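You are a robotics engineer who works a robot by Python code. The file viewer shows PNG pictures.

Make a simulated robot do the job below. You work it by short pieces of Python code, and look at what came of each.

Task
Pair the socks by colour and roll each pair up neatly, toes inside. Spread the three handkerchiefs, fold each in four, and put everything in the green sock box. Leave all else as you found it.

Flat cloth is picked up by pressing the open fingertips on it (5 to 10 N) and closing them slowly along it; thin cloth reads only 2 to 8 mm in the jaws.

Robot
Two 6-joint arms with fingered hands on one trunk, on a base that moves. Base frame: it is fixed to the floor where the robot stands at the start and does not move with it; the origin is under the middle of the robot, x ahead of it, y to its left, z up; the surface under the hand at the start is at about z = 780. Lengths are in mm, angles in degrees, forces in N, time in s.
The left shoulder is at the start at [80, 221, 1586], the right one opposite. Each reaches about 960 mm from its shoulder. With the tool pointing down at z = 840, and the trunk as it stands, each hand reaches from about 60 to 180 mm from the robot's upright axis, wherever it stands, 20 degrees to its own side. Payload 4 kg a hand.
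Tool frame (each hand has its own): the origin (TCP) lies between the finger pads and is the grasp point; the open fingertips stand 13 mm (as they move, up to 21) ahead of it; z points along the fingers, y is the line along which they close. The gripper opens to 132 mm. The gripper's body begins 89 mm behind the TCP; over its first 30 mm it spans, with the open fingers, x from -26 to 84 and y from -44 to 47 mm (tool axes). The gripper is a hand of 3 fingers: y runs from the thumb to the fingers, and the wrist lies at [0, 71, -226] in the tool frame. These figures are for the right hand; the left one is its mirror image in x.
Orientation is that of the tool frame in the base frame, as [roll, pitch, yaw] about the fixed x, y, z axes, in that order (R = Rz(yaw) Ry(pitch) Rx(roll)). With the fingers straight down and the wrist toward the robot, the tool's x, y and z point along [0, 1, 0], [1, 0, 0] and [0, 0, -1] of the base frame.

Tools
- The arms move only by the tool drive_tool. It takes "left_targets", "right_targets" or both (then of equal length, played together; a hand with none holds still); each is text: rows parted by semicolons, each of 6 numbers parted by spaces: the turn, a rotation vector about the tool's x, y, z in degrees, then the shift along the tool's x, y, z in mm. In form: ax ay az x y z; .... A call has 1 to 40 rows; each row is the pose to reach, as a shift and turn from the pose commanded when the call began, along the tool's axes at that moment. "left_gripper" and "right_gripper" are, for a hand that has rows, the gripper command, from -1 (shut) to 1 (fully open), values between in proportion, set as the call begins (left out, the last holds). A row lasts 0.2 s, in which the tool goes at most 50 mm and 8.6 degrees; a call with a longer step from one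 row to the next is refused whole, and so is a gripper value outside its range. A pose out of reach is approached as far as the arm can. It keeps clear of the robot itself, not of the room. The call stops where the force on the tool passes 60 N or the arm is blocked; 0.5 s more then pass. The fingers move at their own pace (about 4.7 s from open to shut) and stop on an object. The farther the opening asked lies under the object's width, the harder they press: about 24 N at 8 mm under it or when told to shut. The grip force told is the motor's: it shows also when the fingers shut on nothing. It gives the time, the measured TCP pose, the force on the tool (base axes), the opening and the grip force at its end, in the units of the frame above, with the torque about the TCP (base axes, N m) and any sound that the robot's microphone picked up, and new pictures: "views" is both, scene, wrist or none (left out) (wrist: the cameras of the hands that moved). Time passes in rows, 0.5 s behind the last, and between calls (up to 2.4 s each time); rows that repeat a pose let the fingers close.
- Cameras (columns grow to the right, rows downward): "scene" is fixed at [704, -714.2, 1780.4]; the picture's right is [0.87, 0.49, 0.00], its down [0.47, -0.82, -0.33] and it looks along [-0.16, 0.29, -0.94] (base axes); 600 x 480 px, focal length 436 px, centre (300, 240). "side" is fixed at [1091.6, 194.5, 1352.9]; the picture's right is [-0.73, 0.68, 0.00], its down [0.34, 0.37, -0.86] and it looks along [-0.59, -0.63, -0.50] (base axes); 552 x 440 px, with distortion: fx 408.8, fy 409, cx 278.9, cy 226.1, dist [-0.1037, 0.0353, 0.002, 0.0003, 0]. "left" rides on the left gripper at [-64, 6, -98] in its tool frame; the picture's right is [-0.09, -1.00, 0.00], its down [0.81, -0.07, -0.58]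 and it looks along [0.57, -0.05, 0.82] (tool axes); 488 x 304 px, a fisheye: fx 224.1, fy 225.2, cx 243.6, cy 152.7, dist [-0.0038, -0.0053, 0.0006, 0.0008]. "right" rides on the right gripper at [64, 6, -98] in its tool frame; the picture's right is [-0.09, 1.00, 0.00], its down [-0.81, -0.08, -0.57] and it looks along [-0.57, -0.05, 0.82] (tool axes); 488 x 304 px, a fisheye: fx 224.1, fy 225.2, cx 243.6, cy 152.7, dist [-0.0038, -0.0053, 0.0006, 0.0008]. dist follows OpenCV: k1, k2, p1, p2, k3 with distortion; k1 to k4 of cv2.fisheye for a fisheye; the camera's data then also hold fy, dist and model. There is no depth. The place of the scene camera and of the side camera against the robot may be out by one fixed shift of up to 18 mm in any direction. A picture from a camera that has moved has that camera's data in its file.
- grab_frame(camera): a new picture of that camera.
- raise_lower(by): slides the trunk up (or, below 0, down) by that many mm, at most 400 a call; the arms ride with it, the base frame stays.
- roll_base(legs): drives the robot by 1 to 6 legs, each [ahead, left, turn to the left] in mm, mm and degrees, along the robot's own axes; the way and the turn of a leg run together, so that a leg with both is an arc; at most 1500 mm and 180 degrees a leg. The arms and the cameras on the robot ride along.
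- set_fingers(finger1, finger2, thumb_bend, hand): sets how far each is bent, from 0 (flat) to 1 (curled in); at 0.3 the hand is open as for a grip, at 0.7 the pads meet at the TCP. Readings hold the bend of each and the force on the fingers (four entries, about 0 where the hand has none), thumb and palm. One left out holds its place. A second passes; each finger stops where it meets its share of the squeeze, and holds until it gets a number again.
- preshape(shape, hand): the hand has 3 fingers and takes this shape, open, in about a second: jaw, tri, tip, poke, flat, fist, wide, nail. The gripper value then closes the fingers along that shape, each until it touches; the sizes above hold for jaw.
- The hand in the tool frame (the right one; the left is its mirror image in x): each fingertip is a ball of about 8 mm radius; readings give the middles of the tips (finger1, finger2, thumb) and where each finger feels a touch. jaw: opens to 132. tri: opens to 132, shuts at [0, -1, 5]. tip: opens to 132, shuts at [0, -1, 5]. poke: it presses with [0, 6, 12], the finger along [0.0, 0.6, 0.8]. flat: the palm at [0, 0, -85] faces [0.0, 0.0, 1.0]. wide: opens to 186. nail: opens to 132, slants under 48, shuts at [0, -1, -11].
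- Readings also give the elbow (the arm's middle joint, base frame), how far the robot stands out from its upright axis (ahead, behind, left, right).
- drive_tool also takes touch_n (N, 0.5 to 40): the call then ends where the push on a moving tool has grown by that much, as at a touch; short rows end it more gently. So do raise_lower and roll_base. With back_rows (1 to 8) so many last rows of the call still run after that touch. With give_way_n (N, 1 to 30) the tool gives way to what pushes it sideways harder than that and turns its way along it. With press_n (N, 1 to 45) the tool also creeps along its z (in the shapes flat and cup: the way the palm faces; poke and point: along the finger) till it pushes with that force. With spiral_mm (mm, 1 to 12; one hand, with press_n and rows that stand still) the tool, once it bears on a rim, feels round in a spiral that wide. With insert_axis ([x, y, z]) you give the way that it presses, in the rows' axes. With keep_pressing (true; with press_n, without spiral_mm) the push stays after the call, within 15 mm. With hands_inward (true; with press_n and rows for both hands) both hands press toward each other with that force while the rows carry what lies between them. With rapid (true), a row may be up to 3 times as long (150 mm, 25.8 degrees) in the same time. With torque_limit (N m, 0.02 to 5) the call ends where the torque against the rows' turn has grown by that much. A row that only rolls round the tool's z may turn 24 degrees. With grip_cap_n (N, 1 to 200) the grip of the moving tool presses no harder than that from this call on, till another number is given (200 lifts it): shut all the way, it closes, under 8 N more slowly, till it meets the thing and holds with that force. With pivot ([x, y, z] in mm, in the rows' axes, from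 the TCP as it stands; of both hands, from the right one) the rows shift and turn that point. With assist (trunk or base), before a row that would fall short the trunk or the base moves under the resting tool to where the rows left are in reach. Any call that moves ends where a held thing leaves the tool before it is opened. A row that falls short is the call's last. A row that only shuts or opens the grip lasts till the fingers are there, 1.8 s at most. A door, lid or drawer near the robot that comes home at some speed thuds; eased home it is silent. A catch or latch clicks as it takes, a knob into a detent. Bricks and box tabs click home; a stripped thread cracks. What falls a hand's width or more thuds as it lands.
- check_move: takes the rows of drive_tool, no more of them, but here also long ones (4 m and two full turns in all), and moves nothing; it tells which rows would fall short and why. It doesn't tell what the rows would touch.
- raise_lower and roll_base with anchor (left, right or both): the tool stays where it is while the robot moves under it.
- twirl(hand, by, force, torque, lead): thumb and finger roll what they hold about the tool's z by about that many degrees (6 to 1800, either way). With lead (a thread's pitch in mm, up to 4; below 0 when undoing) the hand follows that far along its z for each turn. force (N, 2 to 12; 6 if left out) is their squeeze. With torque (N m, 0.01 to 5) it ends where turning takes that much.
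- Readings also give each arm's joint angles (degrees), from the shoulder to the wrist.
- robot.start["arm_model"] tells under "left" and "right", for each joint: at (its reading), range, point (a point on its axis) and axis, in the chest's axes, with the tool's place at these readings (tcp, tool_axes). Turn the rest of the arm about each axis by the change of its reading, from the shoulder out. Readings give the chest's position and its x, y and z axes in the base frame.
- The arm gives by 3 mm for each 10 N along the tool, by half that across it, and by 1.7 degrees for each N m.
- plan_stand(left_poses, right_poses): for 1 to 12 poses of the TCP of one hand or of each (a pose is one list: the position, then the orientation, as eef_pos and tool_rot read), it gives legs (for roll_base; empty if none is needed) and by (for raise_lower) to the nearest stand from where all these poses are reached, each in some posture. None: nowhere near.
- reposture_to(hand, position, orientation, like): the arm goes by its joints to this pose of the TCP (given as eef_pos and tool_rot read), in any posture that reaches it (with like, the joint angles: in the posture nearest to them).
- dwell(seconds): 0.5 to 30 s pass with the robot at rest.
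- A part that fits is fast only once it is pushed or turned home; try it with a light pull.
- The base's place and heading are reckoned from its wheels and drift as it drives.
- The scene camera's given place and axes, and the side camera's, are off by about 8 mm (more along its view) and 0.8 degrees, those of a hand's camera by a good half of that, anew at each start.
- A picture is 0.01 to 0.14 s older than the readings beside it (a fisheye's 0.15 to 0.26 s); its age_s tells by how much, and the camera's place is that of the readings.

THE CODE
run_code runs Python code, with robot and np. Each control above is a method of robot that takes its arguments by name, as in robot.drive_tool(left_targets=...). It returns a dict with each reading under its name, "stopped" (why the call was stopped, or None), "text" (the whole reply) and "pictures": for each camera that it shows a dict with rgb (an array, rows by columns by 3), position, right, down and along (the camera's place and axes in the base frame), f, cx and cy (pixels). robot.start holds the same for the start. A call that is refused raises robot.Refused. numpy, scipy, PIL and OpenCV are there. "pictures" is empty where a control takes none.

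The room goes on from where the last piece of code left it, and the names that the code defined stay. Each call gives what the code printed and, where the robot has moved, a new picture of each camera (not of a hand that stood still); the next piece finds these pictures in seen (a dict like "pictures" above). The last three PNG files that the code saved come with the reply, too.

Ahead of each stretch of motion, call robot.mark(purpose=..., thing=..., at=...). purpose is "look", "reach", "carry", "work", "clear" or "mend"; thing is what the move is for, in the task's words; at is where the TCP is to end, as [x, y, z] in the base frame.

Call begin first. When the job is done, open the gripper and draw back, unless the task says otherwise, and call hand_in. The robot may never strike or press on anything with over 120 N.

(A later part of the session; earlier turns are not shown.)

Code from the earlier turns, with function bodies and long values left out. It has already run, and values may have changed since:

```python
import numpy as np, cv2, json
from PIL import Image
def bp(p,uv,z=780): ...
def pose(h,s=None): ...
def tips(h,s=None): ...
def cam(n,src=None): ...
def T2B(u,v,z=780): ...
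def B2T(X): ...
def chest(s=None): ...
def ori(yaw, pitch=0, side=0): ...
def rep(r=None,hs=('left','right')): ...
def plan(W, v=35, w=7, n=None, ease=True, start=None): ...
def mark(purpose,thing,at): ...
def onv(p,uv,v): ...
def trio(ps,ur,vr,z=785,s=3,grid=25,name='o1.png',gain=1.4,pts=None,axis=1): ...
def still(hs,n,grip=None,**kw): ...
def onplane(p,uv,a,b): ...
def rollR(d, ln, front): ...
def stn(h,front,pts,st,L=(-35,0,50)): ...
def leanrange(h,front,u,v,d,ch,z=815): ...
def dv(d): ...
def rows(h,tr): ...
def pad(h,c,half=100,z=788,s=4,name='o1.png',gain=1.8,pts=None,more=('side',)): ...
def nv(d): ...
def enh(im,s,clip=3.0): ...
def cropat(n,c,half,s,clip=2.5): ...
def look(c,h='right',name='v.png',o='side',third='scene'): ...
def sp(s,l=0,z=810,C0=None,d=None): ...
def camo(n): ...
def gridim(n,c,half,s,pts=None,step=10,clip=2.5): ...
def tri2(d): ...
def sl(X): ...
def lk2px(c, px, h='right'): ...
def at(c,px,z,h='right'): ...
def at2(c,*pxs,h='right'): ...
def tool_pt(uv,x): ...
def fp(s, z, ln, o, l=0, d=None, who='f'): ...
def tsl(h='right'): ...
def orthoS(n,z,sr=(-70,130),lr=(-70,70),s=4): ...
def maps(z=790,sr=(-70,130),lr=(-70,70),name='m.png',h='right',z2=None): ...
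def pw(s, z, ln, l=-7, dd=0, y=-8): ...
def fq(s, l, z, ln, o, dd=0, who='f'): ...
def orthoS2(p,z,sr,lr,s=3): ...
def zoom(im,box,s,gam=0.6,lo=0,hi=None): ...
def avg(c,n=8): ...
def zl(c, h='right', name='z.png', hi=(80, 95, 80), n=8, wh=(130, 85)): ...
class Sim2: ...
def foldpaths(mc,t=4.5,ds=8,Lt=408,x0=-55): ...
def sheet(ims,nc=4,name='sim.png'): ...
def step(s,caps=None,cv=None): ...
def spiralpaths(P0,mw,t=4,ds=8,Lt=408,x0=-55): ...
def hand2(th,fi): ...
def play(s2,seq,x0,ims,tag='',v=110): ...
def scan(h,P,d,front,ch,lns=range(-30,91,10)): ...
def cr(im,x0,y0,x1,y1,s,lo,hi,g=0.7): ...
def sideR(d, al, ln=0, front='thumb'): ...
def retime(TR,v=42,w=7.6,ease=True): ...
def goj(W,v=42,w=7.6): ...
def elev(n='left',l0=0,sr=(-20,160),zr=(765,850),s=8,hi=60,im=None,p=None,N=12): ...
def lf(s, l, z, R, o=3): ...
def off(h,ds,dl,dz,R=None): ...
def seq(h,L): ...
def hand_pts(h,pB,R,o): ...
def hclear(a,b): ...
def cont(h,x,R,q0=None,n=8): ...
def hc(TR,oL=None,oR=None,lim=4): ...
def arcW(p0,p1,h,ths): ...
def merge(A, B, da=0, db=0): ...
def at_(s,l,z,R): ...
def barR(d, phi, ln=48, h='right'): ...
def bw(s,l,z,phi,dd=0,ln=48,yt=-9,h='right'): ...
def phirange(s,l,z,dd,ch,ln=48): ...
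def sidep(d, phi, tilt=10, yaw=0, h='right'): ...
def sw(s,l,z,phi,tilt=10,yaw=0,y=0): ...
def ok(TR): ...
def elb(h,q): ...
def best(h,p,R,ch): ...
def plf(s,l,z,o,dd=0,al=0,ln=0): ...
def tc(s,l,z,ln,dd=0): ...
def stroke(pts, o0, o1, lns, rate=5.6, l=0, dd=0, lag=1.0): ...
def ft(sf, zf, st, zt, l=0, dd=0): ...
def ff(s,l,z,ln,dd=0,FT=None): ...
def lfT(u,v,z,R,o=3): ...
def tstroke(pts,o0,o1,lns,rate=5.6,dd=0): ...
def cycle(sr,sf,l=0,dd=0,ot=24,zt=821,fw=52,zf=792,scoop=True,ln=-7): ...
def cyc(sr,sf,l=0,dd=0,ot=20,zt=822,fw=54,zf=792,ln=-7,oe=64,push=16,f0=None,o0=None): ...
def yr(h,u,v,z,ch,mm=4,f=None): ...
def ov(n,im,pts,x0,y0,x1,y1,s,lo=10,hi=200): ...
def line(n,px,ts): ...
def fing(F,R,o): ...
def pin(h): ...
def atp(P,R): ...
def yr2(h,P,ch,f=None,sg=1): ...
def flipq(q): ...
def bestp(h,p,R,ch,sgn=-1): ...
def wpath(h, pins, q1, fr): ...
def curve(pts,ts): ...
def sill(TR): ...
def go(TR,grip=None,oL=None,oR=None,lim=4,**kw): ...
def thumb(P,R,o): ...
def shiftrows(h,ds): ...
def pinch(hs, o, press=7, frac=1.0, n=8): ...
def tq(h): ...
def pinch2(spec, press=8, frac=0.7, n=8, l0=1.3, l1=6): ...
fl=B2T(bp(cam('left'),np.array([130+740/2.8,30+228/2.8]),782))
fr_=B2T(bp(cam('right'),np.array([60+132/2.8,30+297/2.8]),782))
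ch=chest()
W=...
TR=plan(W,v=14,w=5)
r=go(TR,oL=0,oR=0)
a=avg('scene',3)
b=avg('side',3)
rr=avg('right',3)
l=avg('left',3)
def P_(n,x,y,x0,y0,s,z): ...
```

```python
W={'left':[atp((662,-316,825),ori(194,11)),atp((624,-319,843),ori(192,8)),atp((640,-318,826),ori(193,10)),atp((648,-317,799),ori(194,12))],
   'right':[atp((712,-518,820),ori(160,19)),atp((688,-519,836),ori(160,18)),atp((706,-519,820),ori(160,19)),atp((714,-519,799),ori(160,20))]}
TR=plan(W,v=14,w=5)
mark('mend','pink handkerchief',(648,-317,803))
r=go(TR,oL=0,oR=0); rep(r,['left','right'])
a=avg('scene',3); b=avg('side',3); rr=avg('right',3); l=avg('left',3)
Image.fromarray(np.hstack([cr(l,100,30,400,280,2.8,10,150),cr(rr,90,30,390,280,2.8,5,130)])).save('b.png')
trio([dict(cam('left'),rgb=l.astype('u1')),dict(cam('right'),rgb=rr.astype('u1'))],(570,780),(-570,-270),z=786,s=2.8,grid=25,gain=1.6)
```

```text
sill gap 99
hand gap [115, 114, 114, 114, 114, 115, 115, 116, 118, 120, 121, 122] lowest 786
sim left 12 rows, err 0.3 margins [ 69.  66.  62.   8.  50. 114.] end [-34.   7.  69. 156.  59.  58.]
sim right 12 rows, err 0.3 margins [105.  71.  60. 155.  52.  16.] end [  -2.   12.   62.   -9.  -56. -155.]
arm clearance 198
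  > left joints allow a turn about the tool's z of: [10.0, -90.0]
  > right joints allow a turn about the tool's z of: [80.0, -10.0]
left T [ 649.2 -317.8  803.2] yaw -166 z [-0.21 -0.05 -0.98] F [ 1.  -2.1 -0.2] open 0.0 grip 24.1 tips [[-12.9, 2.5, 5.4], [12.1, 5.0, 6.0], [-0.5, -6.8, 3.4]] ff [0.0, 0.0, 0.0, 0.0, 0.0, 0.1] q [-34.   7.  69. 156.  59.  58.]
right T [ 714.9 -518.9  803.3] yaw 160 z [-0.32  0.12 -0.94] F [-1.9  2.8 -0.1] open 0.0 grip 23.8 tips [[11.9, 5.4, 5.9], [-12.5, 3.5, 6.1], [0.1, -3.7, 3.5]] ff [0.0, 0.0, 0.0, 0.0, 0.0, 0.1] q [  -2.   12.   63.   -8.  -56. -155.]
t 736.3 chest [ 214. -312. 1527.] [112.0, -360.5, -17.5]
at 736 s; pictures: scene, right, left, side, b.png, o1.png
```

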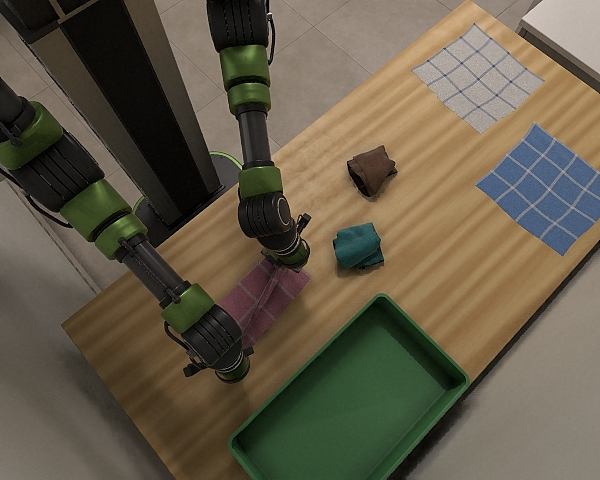

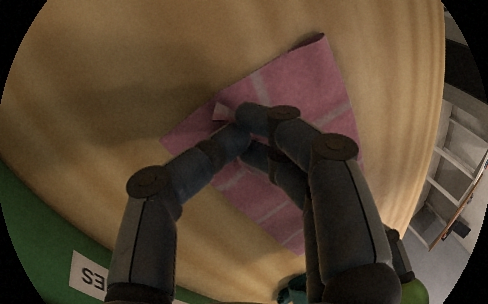

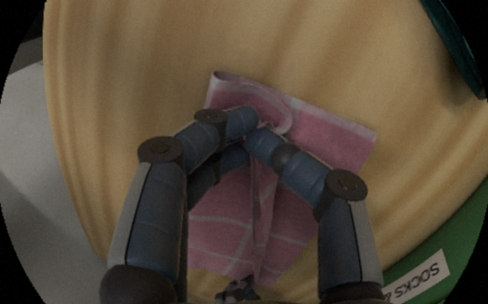

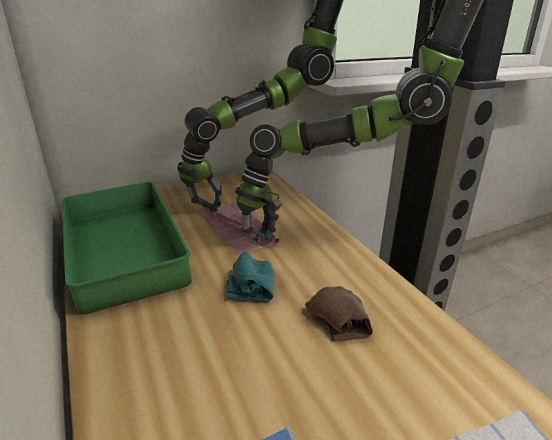

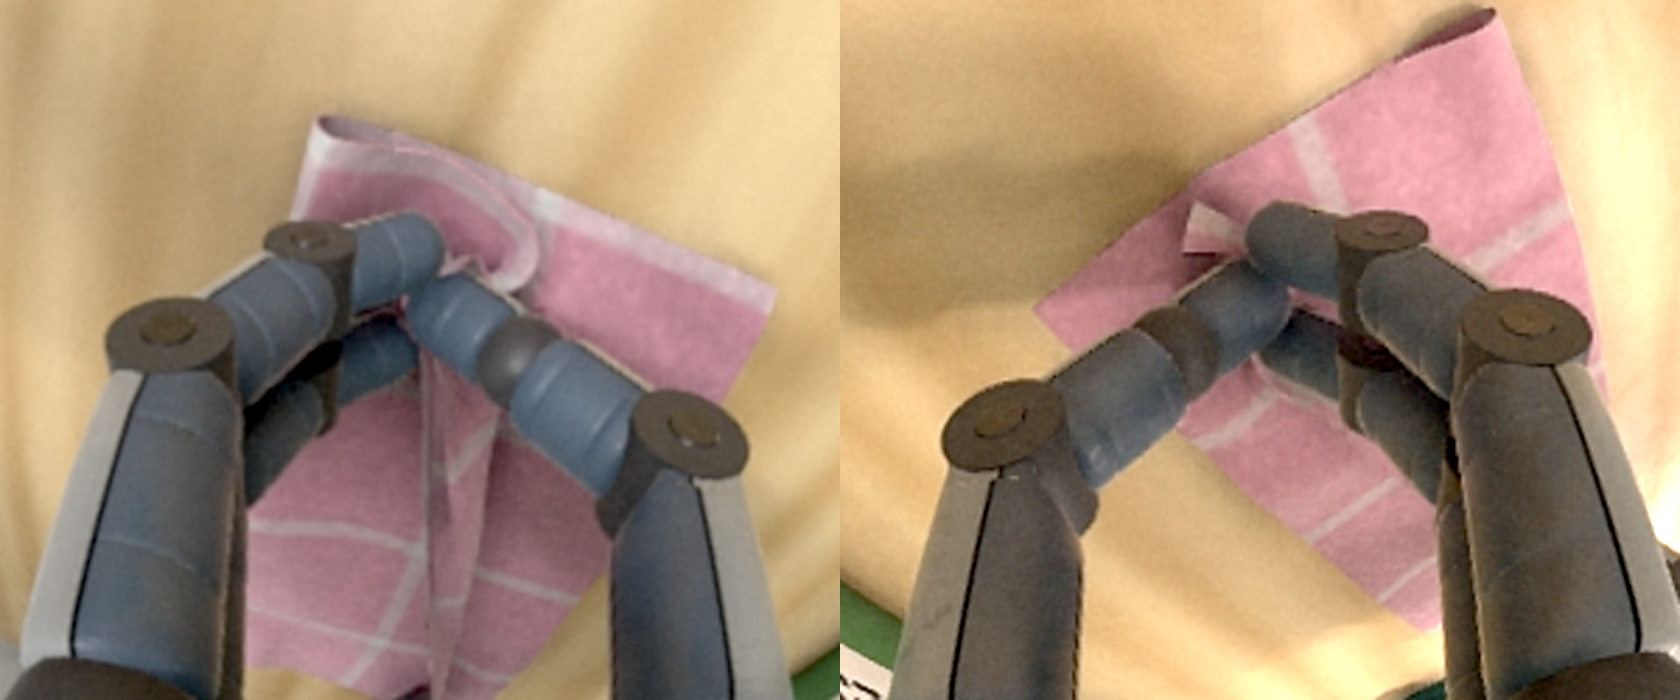

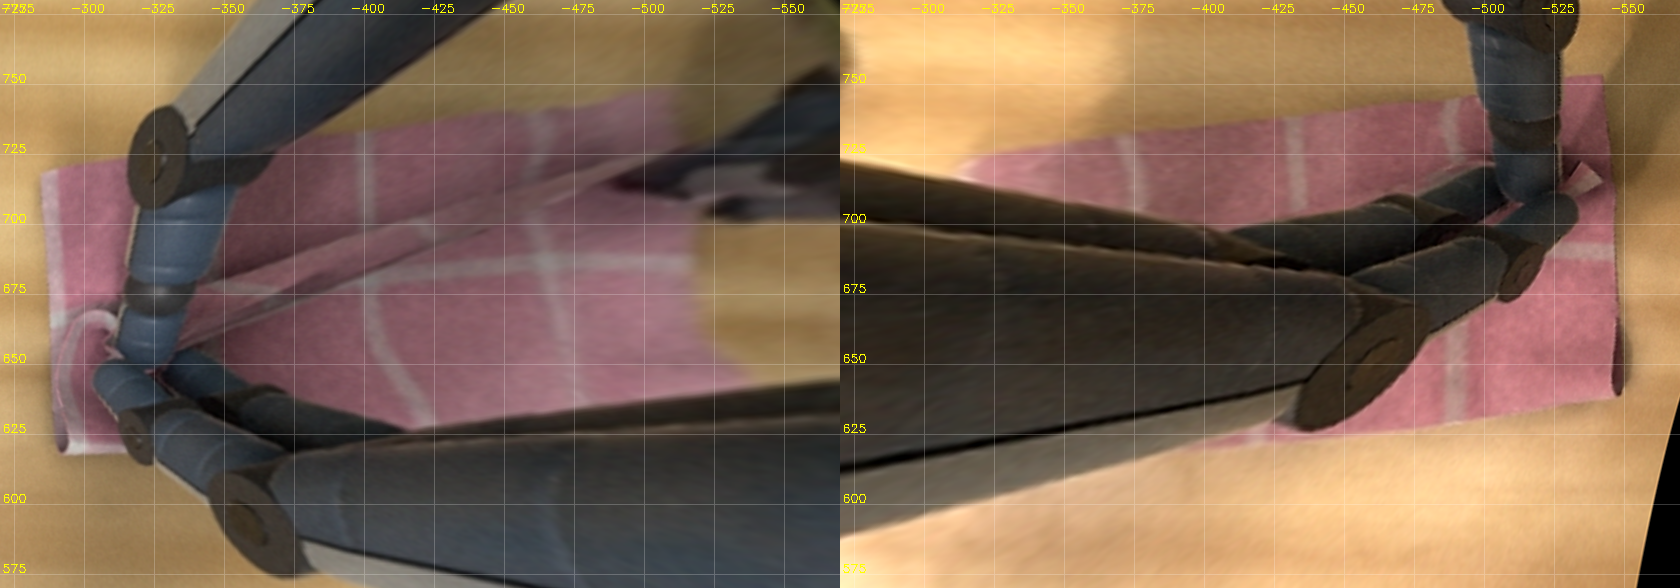

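```python
W={'left':[atp((628,-319,828),ori(192,9)),atp((584,-321,838),ori(188,2)),atp((612,-320,838),ori(190,6)),atp((636,-319,822),ori(192,10)),atp((646,-318,799),ori(194,12))],
   'right':[atp((690,-519,835),ori(160,18)),atp((640,-522,866),ori(161,12)),atp((668,-521,860),ori(160,15)),atp((698,-519,830),ori(160,18)),atp((711,-519,799),ori(160,20))]}
TR=plan(W,v=15,w=5)
r=go(TR,oL=0,oR=0); rep(r,['left','right'])
a=avg('scene',3); b=avg('side',3); rr=avg('right',3); l=avg('left',3)
Image.fromarray(np.hstack([cr(l,100,30,400,280,2.8,10,150),cr(rr,90,30,390,280,2.8,5,130)])).save('b.png')
trio([dict(cam('left'),rgb=l.astype('u1')),dict(cam('right'),rgb=rr.astype('u1'))],(570,780),(-570,-270),z=786,s=2.8,grid=25,gain=1.6)
```

```text
sill gap 60
hand gap [119, 118, 116, 115, 114, 113, 112, 110, 110, 111, 112, 113, 114, 116, 118, 119, 120] lowest 786
sim left 17 rows, err 0.3 margins [ 62.  60.  58.   8.  51. 108.] end [-35.   7.  69. 156.  59.  59.]
sim right 17 rows, err 0.2 margins [104.  59.  51. 153.  50.  16.] end [  -2.   12.   63.   -9.  -56. -155.]
arm clearance 198
  > left joints allow a turn about the tool's z of: [10.0, -90.0]
  > right joints allow a turn about the tool's z of: [80.0, -10.0]
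left T [ 647.1 -317.8  803.8] yaw -166 z [-0.2  -0.05 -0.98] F [ 1.5 -2.4  0. ] open 0.0 grip 23.5 tips [[-12.9, 2.5, 5.4], [12.1, 5.0, 6.0], [-0.5, -6.8, 3.4]] ff [0.0, 0.0, 0.0, 0.0, 0.0, 0.0] q [-34.   6.  70. 156.  59.  59.]
right T [ 712.5 -519.6  803.1] yaw 160 z [-0.32  0.12 -0.94] F [-0.6  3.5 -0.3] open 0.0 grip 23.3 tips [[11.9, 5.4, 5.9], [-12.5, 3.5, 6.1], [0.1, -3.7, 3.5]] ff [0.0, 0.1, 0.1, 0.0, 0.0, 0.0] q [  -2.   11.   64.   -8.  -56. -155.]
t 740.0 chest [ 214. -312. 1527.] [112.0, -360.5, -17.5]
at 740 s; pictures: scene, side, b.png, o1.png
```

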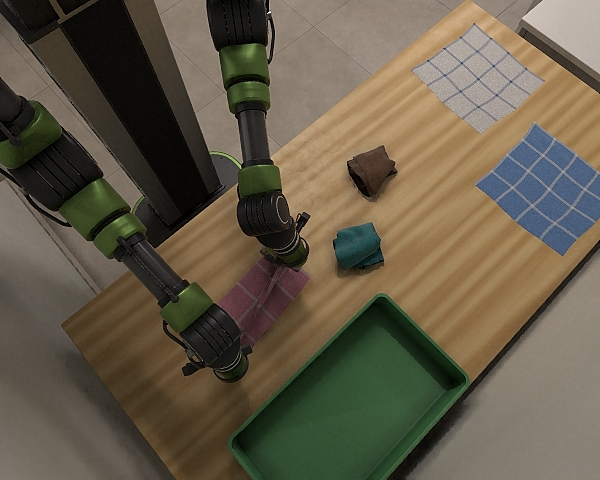

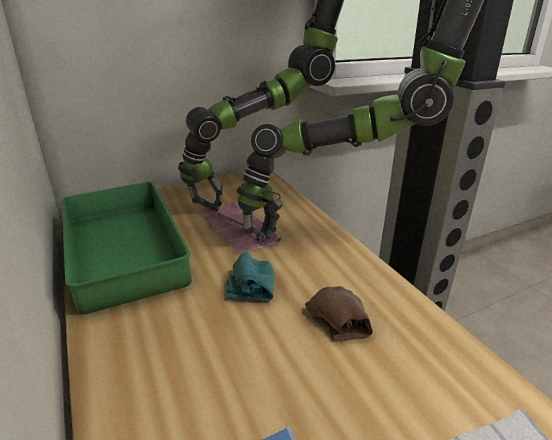

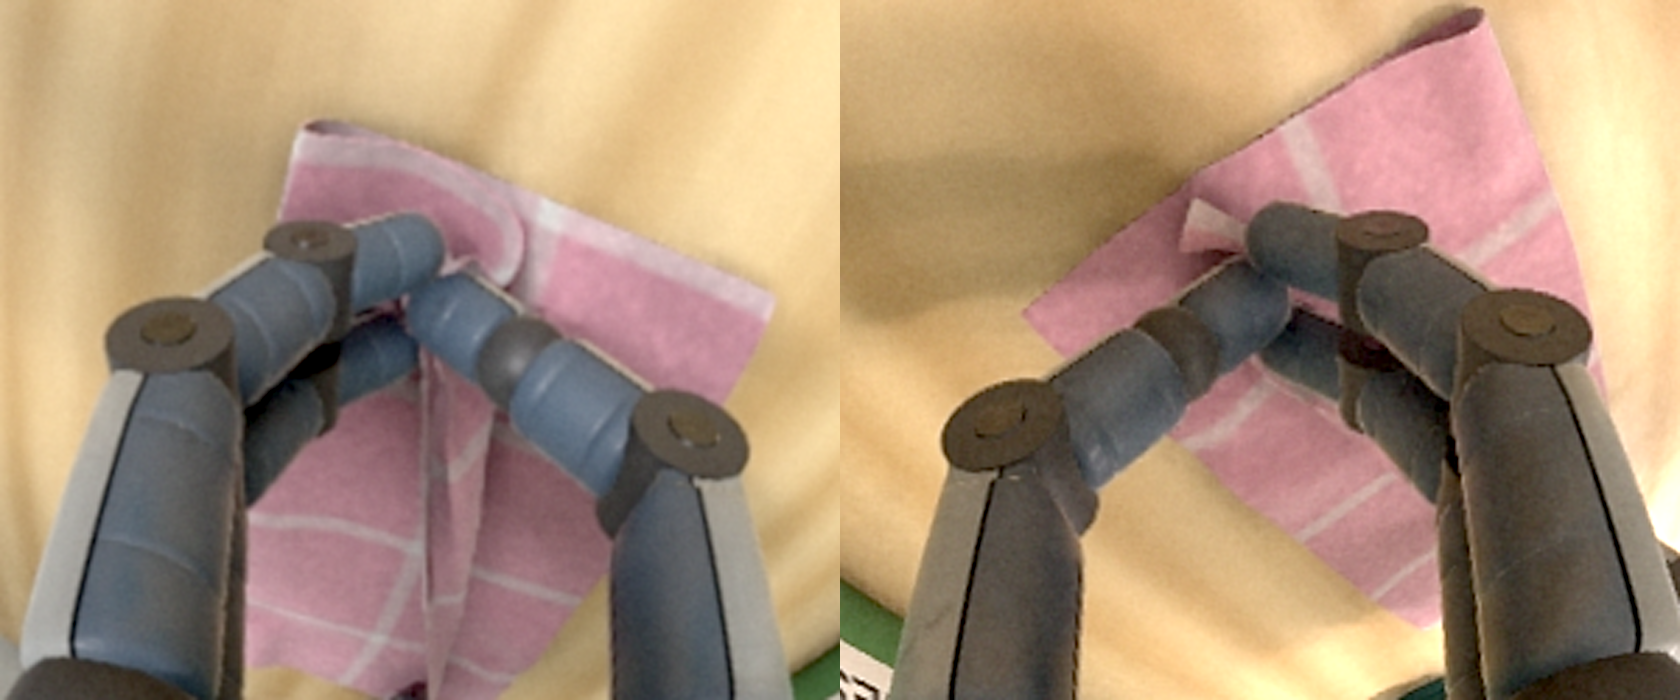

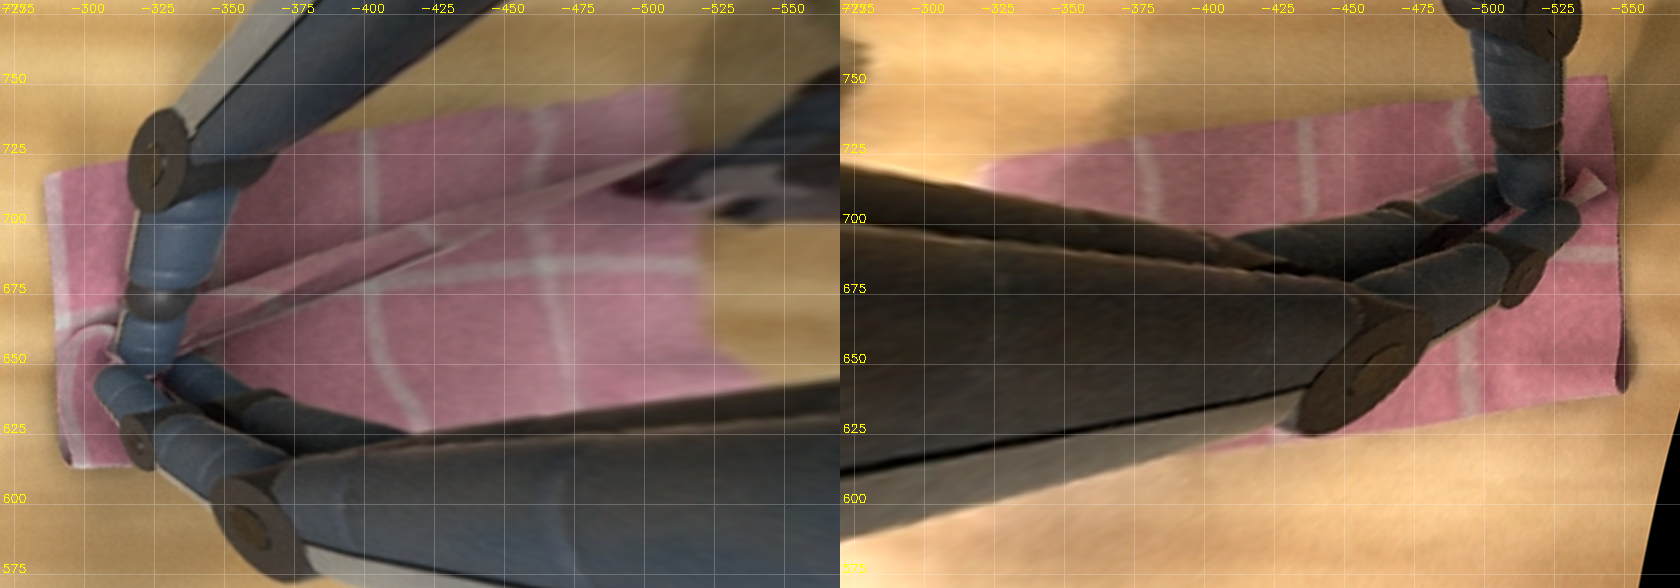

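```python
W={'left':[atp((650,-317,801),ori(194,12)),atp((668,-314,806),ori(194,10)),atp((690,-312,826),ori(194,7)),atp((700,-312,862),ori(194,4))],
   'right':[atp((714,-519,801),ori(160,19)),atp((727,-518,805),ori(159,15)),atp((742,-517,826),ori(156,8)),atp((742,-520,862),ori(150,0))]}
TR=plan(W,v=8,w=4)
TR={h:[pose(h)]*2+t for h,t in TR.items()}
mark('clear','pink handkerchief',(742,-520,866))
r=go(TR,grip={'left':34,'right':34},oL=30,oR=30); rep(r,['left','right'])
a=avg('scene',3); b=avg('side',3); rr=avg('right',3); l=avg('left',3)
Image.fromarray(np.hstack([cr(l,100,10,400,260,2.8,10,150),cr(rr,120,10,420,260,2.8,5,130)])).save('b.png')
trio([dict(camo('scene'),rgb=a.astype('u1')),dict(camo('side'),rgb=b.astype('u1'))],(570,790),(-570,-270),z=785,s=2.8,grid=25,gain=1.3)
```

```text
sill gap 93
hand gap [121, 121, 119, 116, 112, 108, 103, 98, 94, 89, 84, 79, 74, 69, 65, 63] lowest 781
sim left 16 rows, err 0.1 margins [ 73.  73.  66.   8.  52. 113.] end [-33.   8.  78. 151.  63.  56.]
sim right 16 rows, err 0.2 margins [100.  69.  61. 136.  59.  17.] end [  -7.    3.   83.  -28.  -55. -133.]
arm clearance 163
  > left joints allow a turn about the tool's z of: [20.0, -100.0]
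  > right joints allow a turn about the tool's z of: [120.0, -20.0]
left T [ 699.9 -310.8  866.2] yaw -166 z [-0.07 -0.02 -1.  ] F [ 0.1  0.8 -1.2] open 34.6 grip 0.0 tips [[-12.6, 24.8, 5.4], [11.9, 25.1, 5.1], [0.2, -26.3, 3.8]] ff [0.0, 0.1, 0.1, 0.0, 0.0, 0.0] q [-33.   7.  79. 151.  63.  56.]
right T [ 742.  -520.4  866.9] yaw 150 z [-0. -0. -1.] F [ 0.6  0.5 -0.7] open 34.3 grip 0.2 tips [[11.5, 24.9, 5.7], [-11.5, 25.8, 5.1], [-0.9, -25.9, 4.0]] ff [0.0, 0.1, 0.0, 0.0, 0.0, 0.1] q [  -8.    2.   84.  -28.  -56. -133.]
t 744.3 chest [ 213. -312. 1527.] [112.0, -360.5, -17.5]
at 744 s; pictures: scene, right, left, side, b.png, o1.png
```

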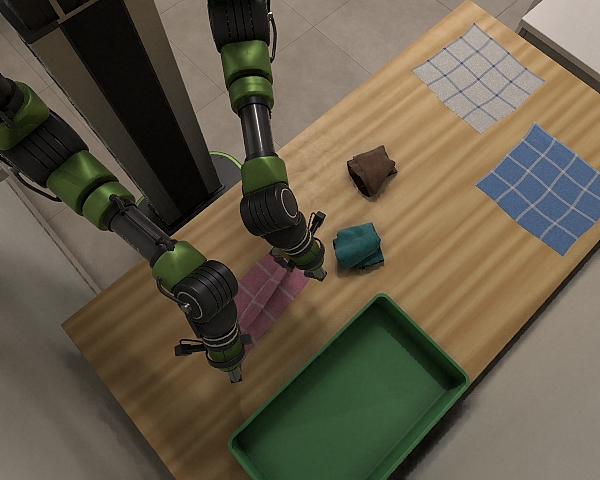

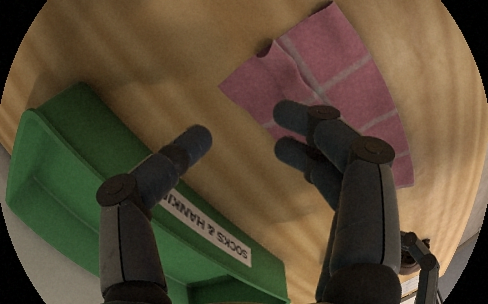

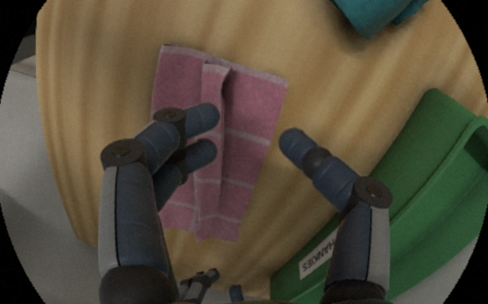

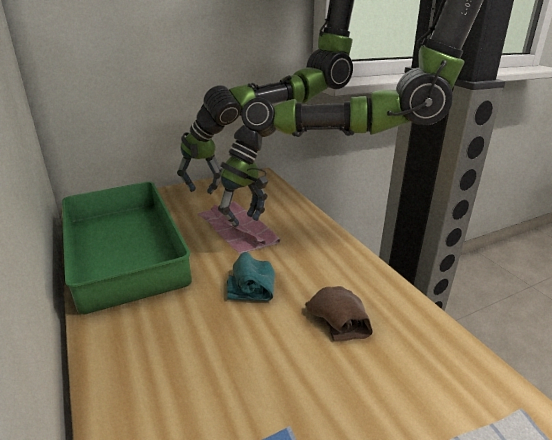

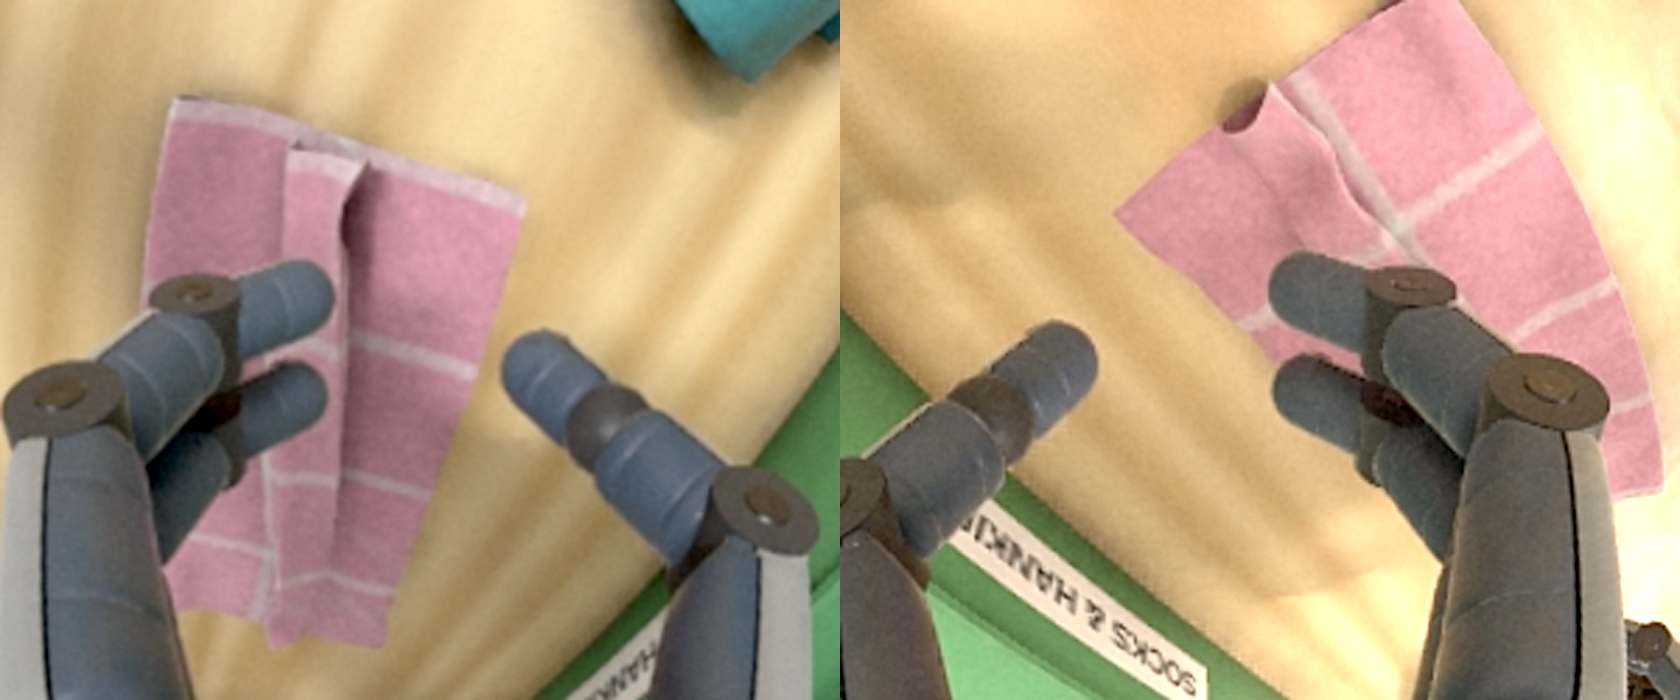

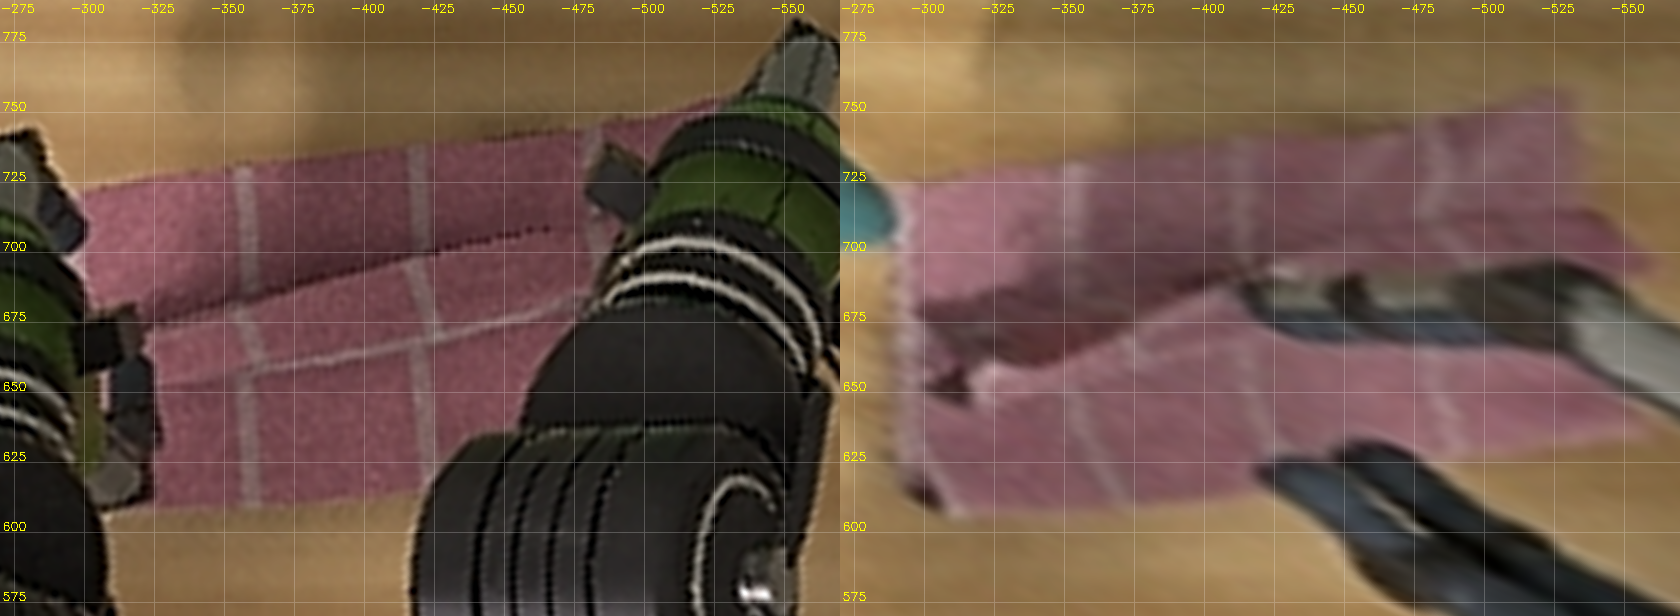

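```python
def fingp(P,R,o): return (tuple(B2T(T2B(*P)-R@np.array([0,(o+16)/2,5.2]))),R)
def iron(spec,o0,o1,gap=2.5,press=4,extra=1):
    # spec {hand:yaw}: fingers stay and press, thumb sweeps out 'gap' mm over the cloth
    TR={}; n=int(np.ceil((max(o1.values())-o0)/5.6))+extra
    for h,yw in spec.items():
        F=B2T((tips(h)[0]+tips(h)[1])/2); TR[h]=[]
        for i in range(n):
            o=min(o1[h],o0+5.6*(i+1)); R=ori(yw,-np.degrees(np.arctan2(gap-1.1,o+16))); TR[h].append((T2B(*fingp(F,R,o)[0]),R))
    return go(TR,grip=o1,oL=40,oR=40,press_n=press)
RLv=ori(189,-4); RRv=ori(169,-4)
W={'left':[fingp((640,-321,835),ori(191),10),fingp((622,-324,806),RLv,3),fingp((622,-324,791),RLv,3)],
   'right':[fingp((676,-510,835),ori(163),10),fingp((660,-508,806),RRv,3),fingp((660,-508,791),RRv,3)]}
TR=plan(W,v=13,w=5)
mark('mend','pink handkerchief',(700,-515,795))
r=go(TR,grip={'left':3,'right':3},oL=10,oR=10)
r=still(['left','right'],2,press_n=4); rep(r,['left','right'])
rr=avg('right',2); l=avg('left',2)
Image.fromarray(np.hstack([cr(l,130,30,430,280,2.8,10,150),cr(rr,60,30,360,280,2.8,5,130)])).save('b.png')
```

```text
sill gap 51
hand gap [63, 63, 63, 64, 64, 65, 63, 61, 62, 62, 62] lowest 781
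sim left 11 rows, err 0.2 margins [63. 65. 66. 13. 52. 98.] end [-44.  -0.  74. 136.  53.  74.]
sim right 11 rows, err 0.3 margins [ 99.  56.  59. 136.  60.  24.] end [  -8.   -9.   82.  -24.  -33. -146.]
arm clearance 162
  > left joints allow a turn about the tool's z of: [30.0, -110.0]
  > right joints allow a turn about the tool's z of: [340.0, -10.0]
left T [ 630.9 -322.2  795.4] yaw -171 z [ 0.07  0.01 -1.  ] F [-1.   0.3  4.3] open 4.3 grip 0.0 tips [[-11.9, 9.6, 5.1], [12.2, 10.9, 4.8], [0.3, -11.4, 3.4]] ff [0.1, 0.0, 0.1, 0.0, 0.0, 0.0] q [-44.  -0.  73. 135.  52.  75.]
right T [ 669.5 -509.5  795.1] yaw 169 z [ 0.07 -0.01 -1.  ] F [-1.   0.5  4.3] open 4.6 grip 0.1 tips [[12.3, 9.3, 5.0], [-12.3, 8.7, 4.6], [0.3, -10.7, 3.6]] ff [0.0, 0.0, 0.0, 0.1, 0.0, 0.0] q [  -8.   -9.   82.  -24.  -33. -146.]
t 748.0 chest [ 211. -312. 1527.] [111.9, -360.5, -17.5]
at 748 s; pictures: scene, right, left, side, b.png
```

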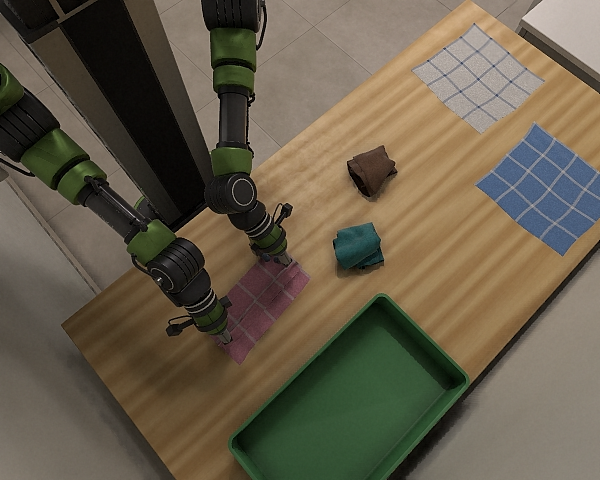

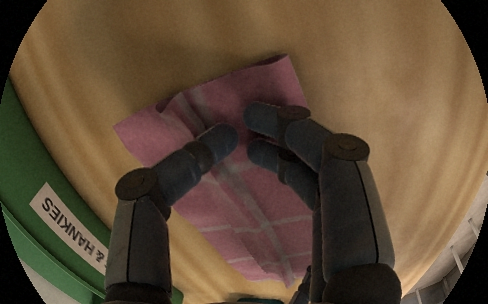

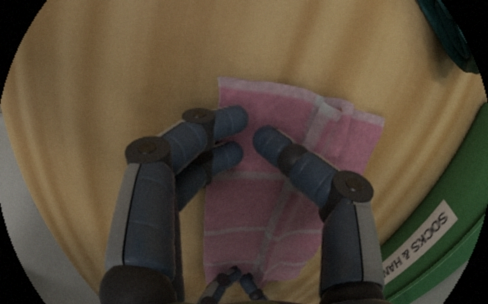

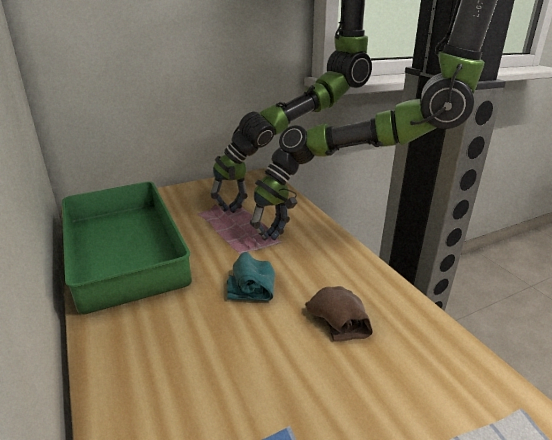

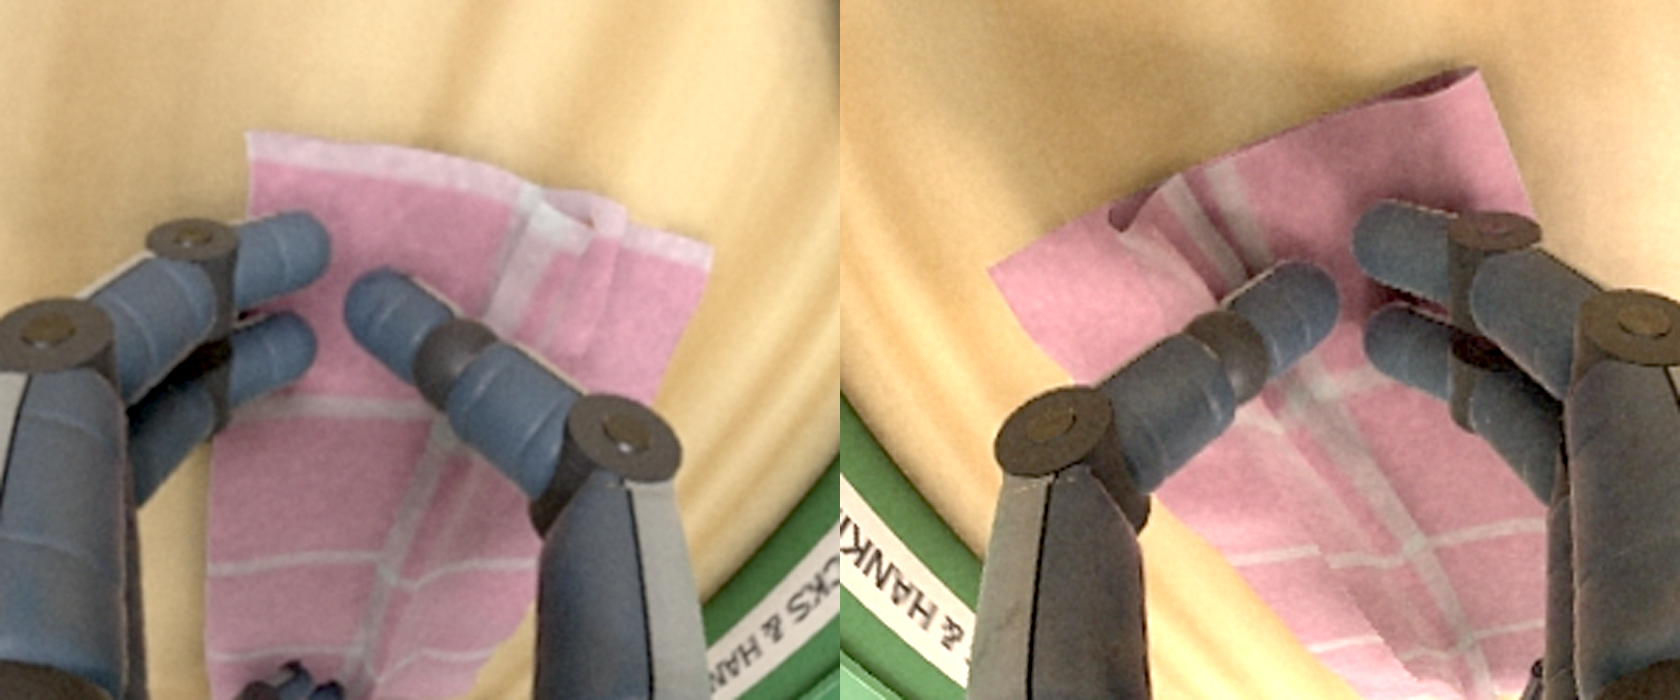

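```python
mark('work','pink handkerchief',(700,-515,795))
r=iron({'left':189,'right':169},4.4,{'left':92,'right':84}); rep(r,['left','right']); print([np.round(B2T(t),1) for h in('left','right') for t in tips(h)])
rr=avg('right',2); l=avg('left',2)
Image.fromarray(np.hstack([cr(l,90,30,390,280,2.8,10,150),cr(rr,90,30,390,280,2.8,5,130)])).save('b.png')
```

```text
sill gap 57
hand gap [64, 66, 67, 69, 70, 71, 72, 74, 75, 76, 77, 78, 79, 80, 80, 80, 80] lowest 780
sim left 17 rows, err 0.2 margins [64. 67. 65. 23. 63. 99.] end [-37.   6.  67. 141.  49.  66.]
sim right 17 rows, err 0.1 margins [100.  59.  66. 142.  80.  19.] end [  -5.   -1.   74.  -18.  -35. -153.]
arm clearance 165
  > left joints allow a turn about the tool's z of: [20.0, -110.0]
  > right joints allow a turn about the tool's z of: [340.0, -10.0]
left T [ 675.1 -315.9  795.3] yaw -171 z [ 0.01  0.   -1.  ] F [-1.3  1.1  3.3] open 92.7 grip 0.1 tips [[-11.2, 55.6, 4.5], [11.6, 54.2, 4.8], [-0.7, -54.7, 4.7]] ff [0.0, 0.0, 0.0, 0.1, 0.0, 0.1] q [-37.   6.  67. 142.  49.  66.]
right T [ 709.8 -517.4  795.5] yaw 169 z [ 0.01 -0.01 -1.  ] F [-1.1  0.9  4.9] open 84.5 grip 0.2 tips [[11.6, 51.2, 5.1], [-11.7, 50.8, 4.2], [-0.6, -50.8, 4.3]] ff [0.0, 0.0, 0.0, 0.0, 0.0, 0.0] q [  -6.   -1.   75.  -19.  -36. -152.]
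t 751.7 chest [ 212. -312. 1527.] [112.0, -360.5, -17.5]
[array([ 618.4, -313.6,  790.4]), array([ 623.4, -335.9,  790.1]), array([ 729. , -306.7,  791. ]), array([ 657.4, -518.9,  789.6]), array([ 662.3, -496.1,  790.5]), array([ 759.8, -526.6,  792. ])]
at 752 s; pictures: scene, right, left, side, b.png
```

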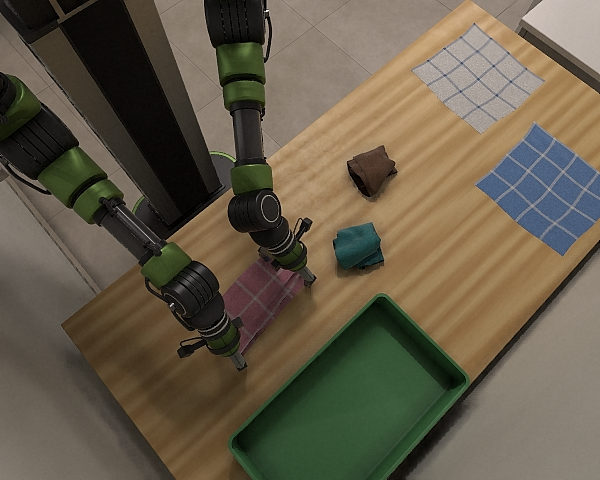

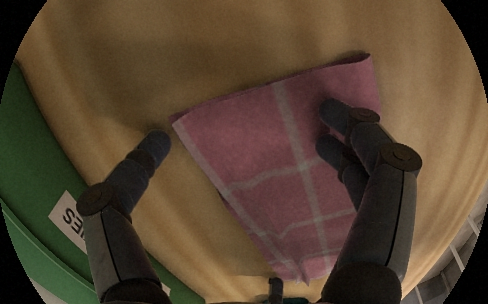

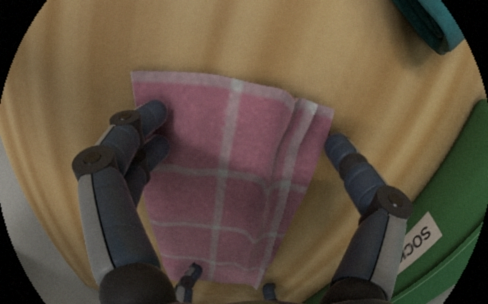

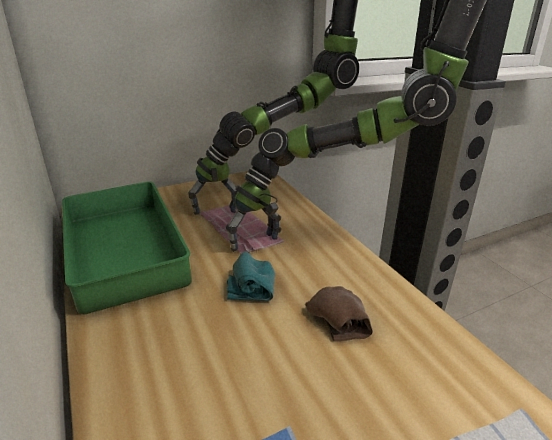

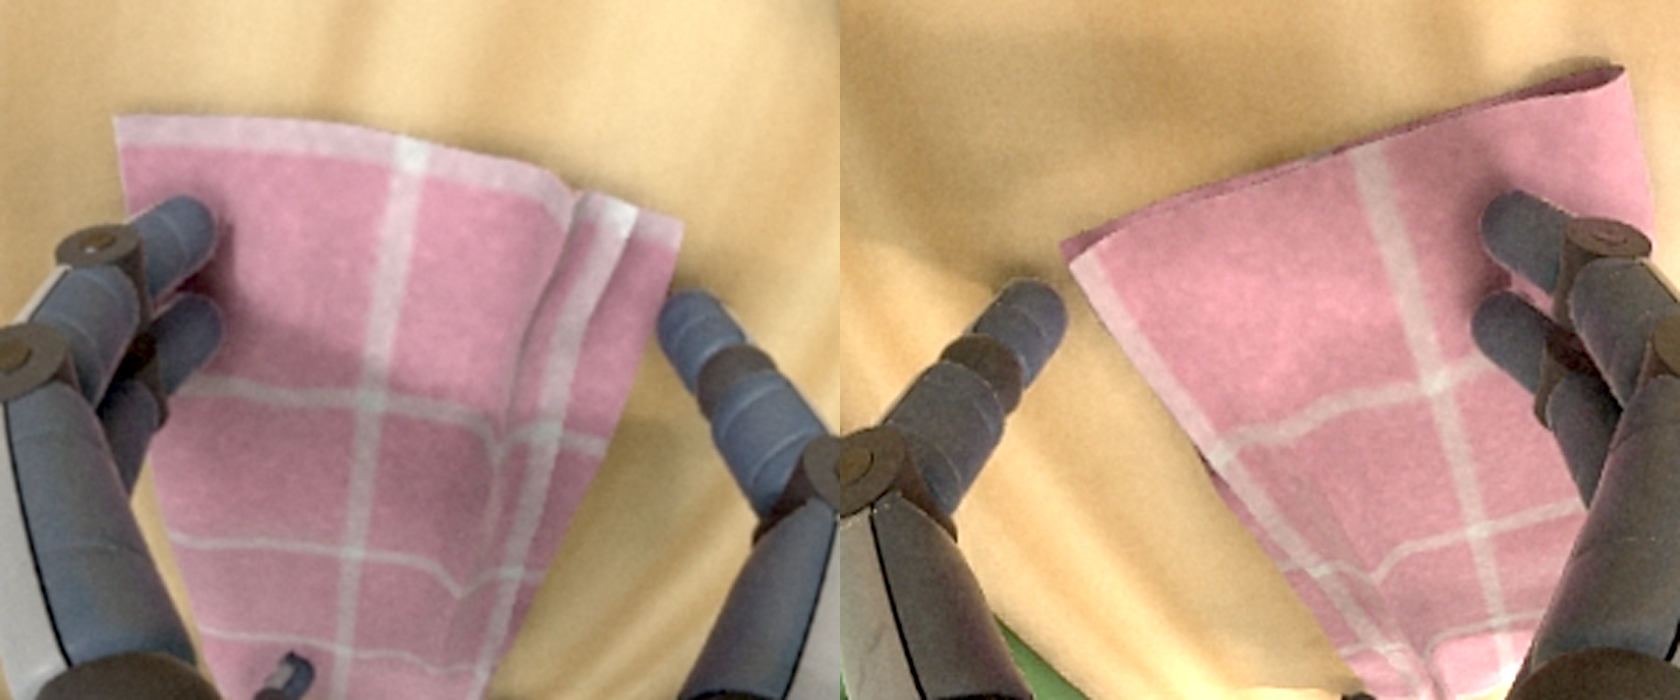

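```python
F=B2T((tips('left')[0]+tips('left')[1])/2)
TL=[]
for o,ln in((87,-5),(81,-7),(76,-7),(70,-7),(68,-5),(68,-1),(68,0.5)):
    R=ori(189,ln); TL.append((T2B(*fingp(F,R,o)[0]),R))
r=go({'left':TL},grip={'left':68},oL=70,oR=80)
TL=[]
for o in(73.6,79,84,86):
    R=ori(189,0.3); TL.append((T2B(*fingp(F,R,o)[0]),R))
r=go({'left':TL},grip={'left':86},oL=80,oR=80,press_n=5); rep(r,['left'])
l=avg('left',2)
Image.fromarray(cr(l,90,30,390,280,2.8,10,150)).save('b.png')
```

```text
hand gap [78, 79, 79, 80, 79, 78, 78] lowest 780
sim left 7 rows, err 0.2 margins [66. 68. 66. 21. 65. 97.] end [-38.   5.  68. 143.  50.  66.]
arm clearance 175
hand gap [78, 78, 78, 78] lowest 780
sim left 4 rows, err 0.1 margins [ 69.  71.  65.  21.  65. 106.] end [-37.   6.  67. 143.  50.  65.]
arm clearance 177
  > left joints allow a turn about the tool's z of: [20.0, -110.0]
left T [ 670.8 -316.4  793.7] yaw -171 z [-0.01 -0.   -1.  ] F [-1.   0.8  3.6] open 41.9 grip 4.5 tips [[-12.1, 27.6, 4.0], [12.2, 27.7, 4.0], [0.0, -23.9, 1.8]] ff [0.0, 0.0, 0.1, 0.1, 0.0, 0.0] q [-37.   5.  68. 143.  50.  65.]
t 755.2 chest [ 212. -312. 1527.] [111.9, -360.5, -17.5]
at 756 s; pictures: scene, left, side, b.png
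```

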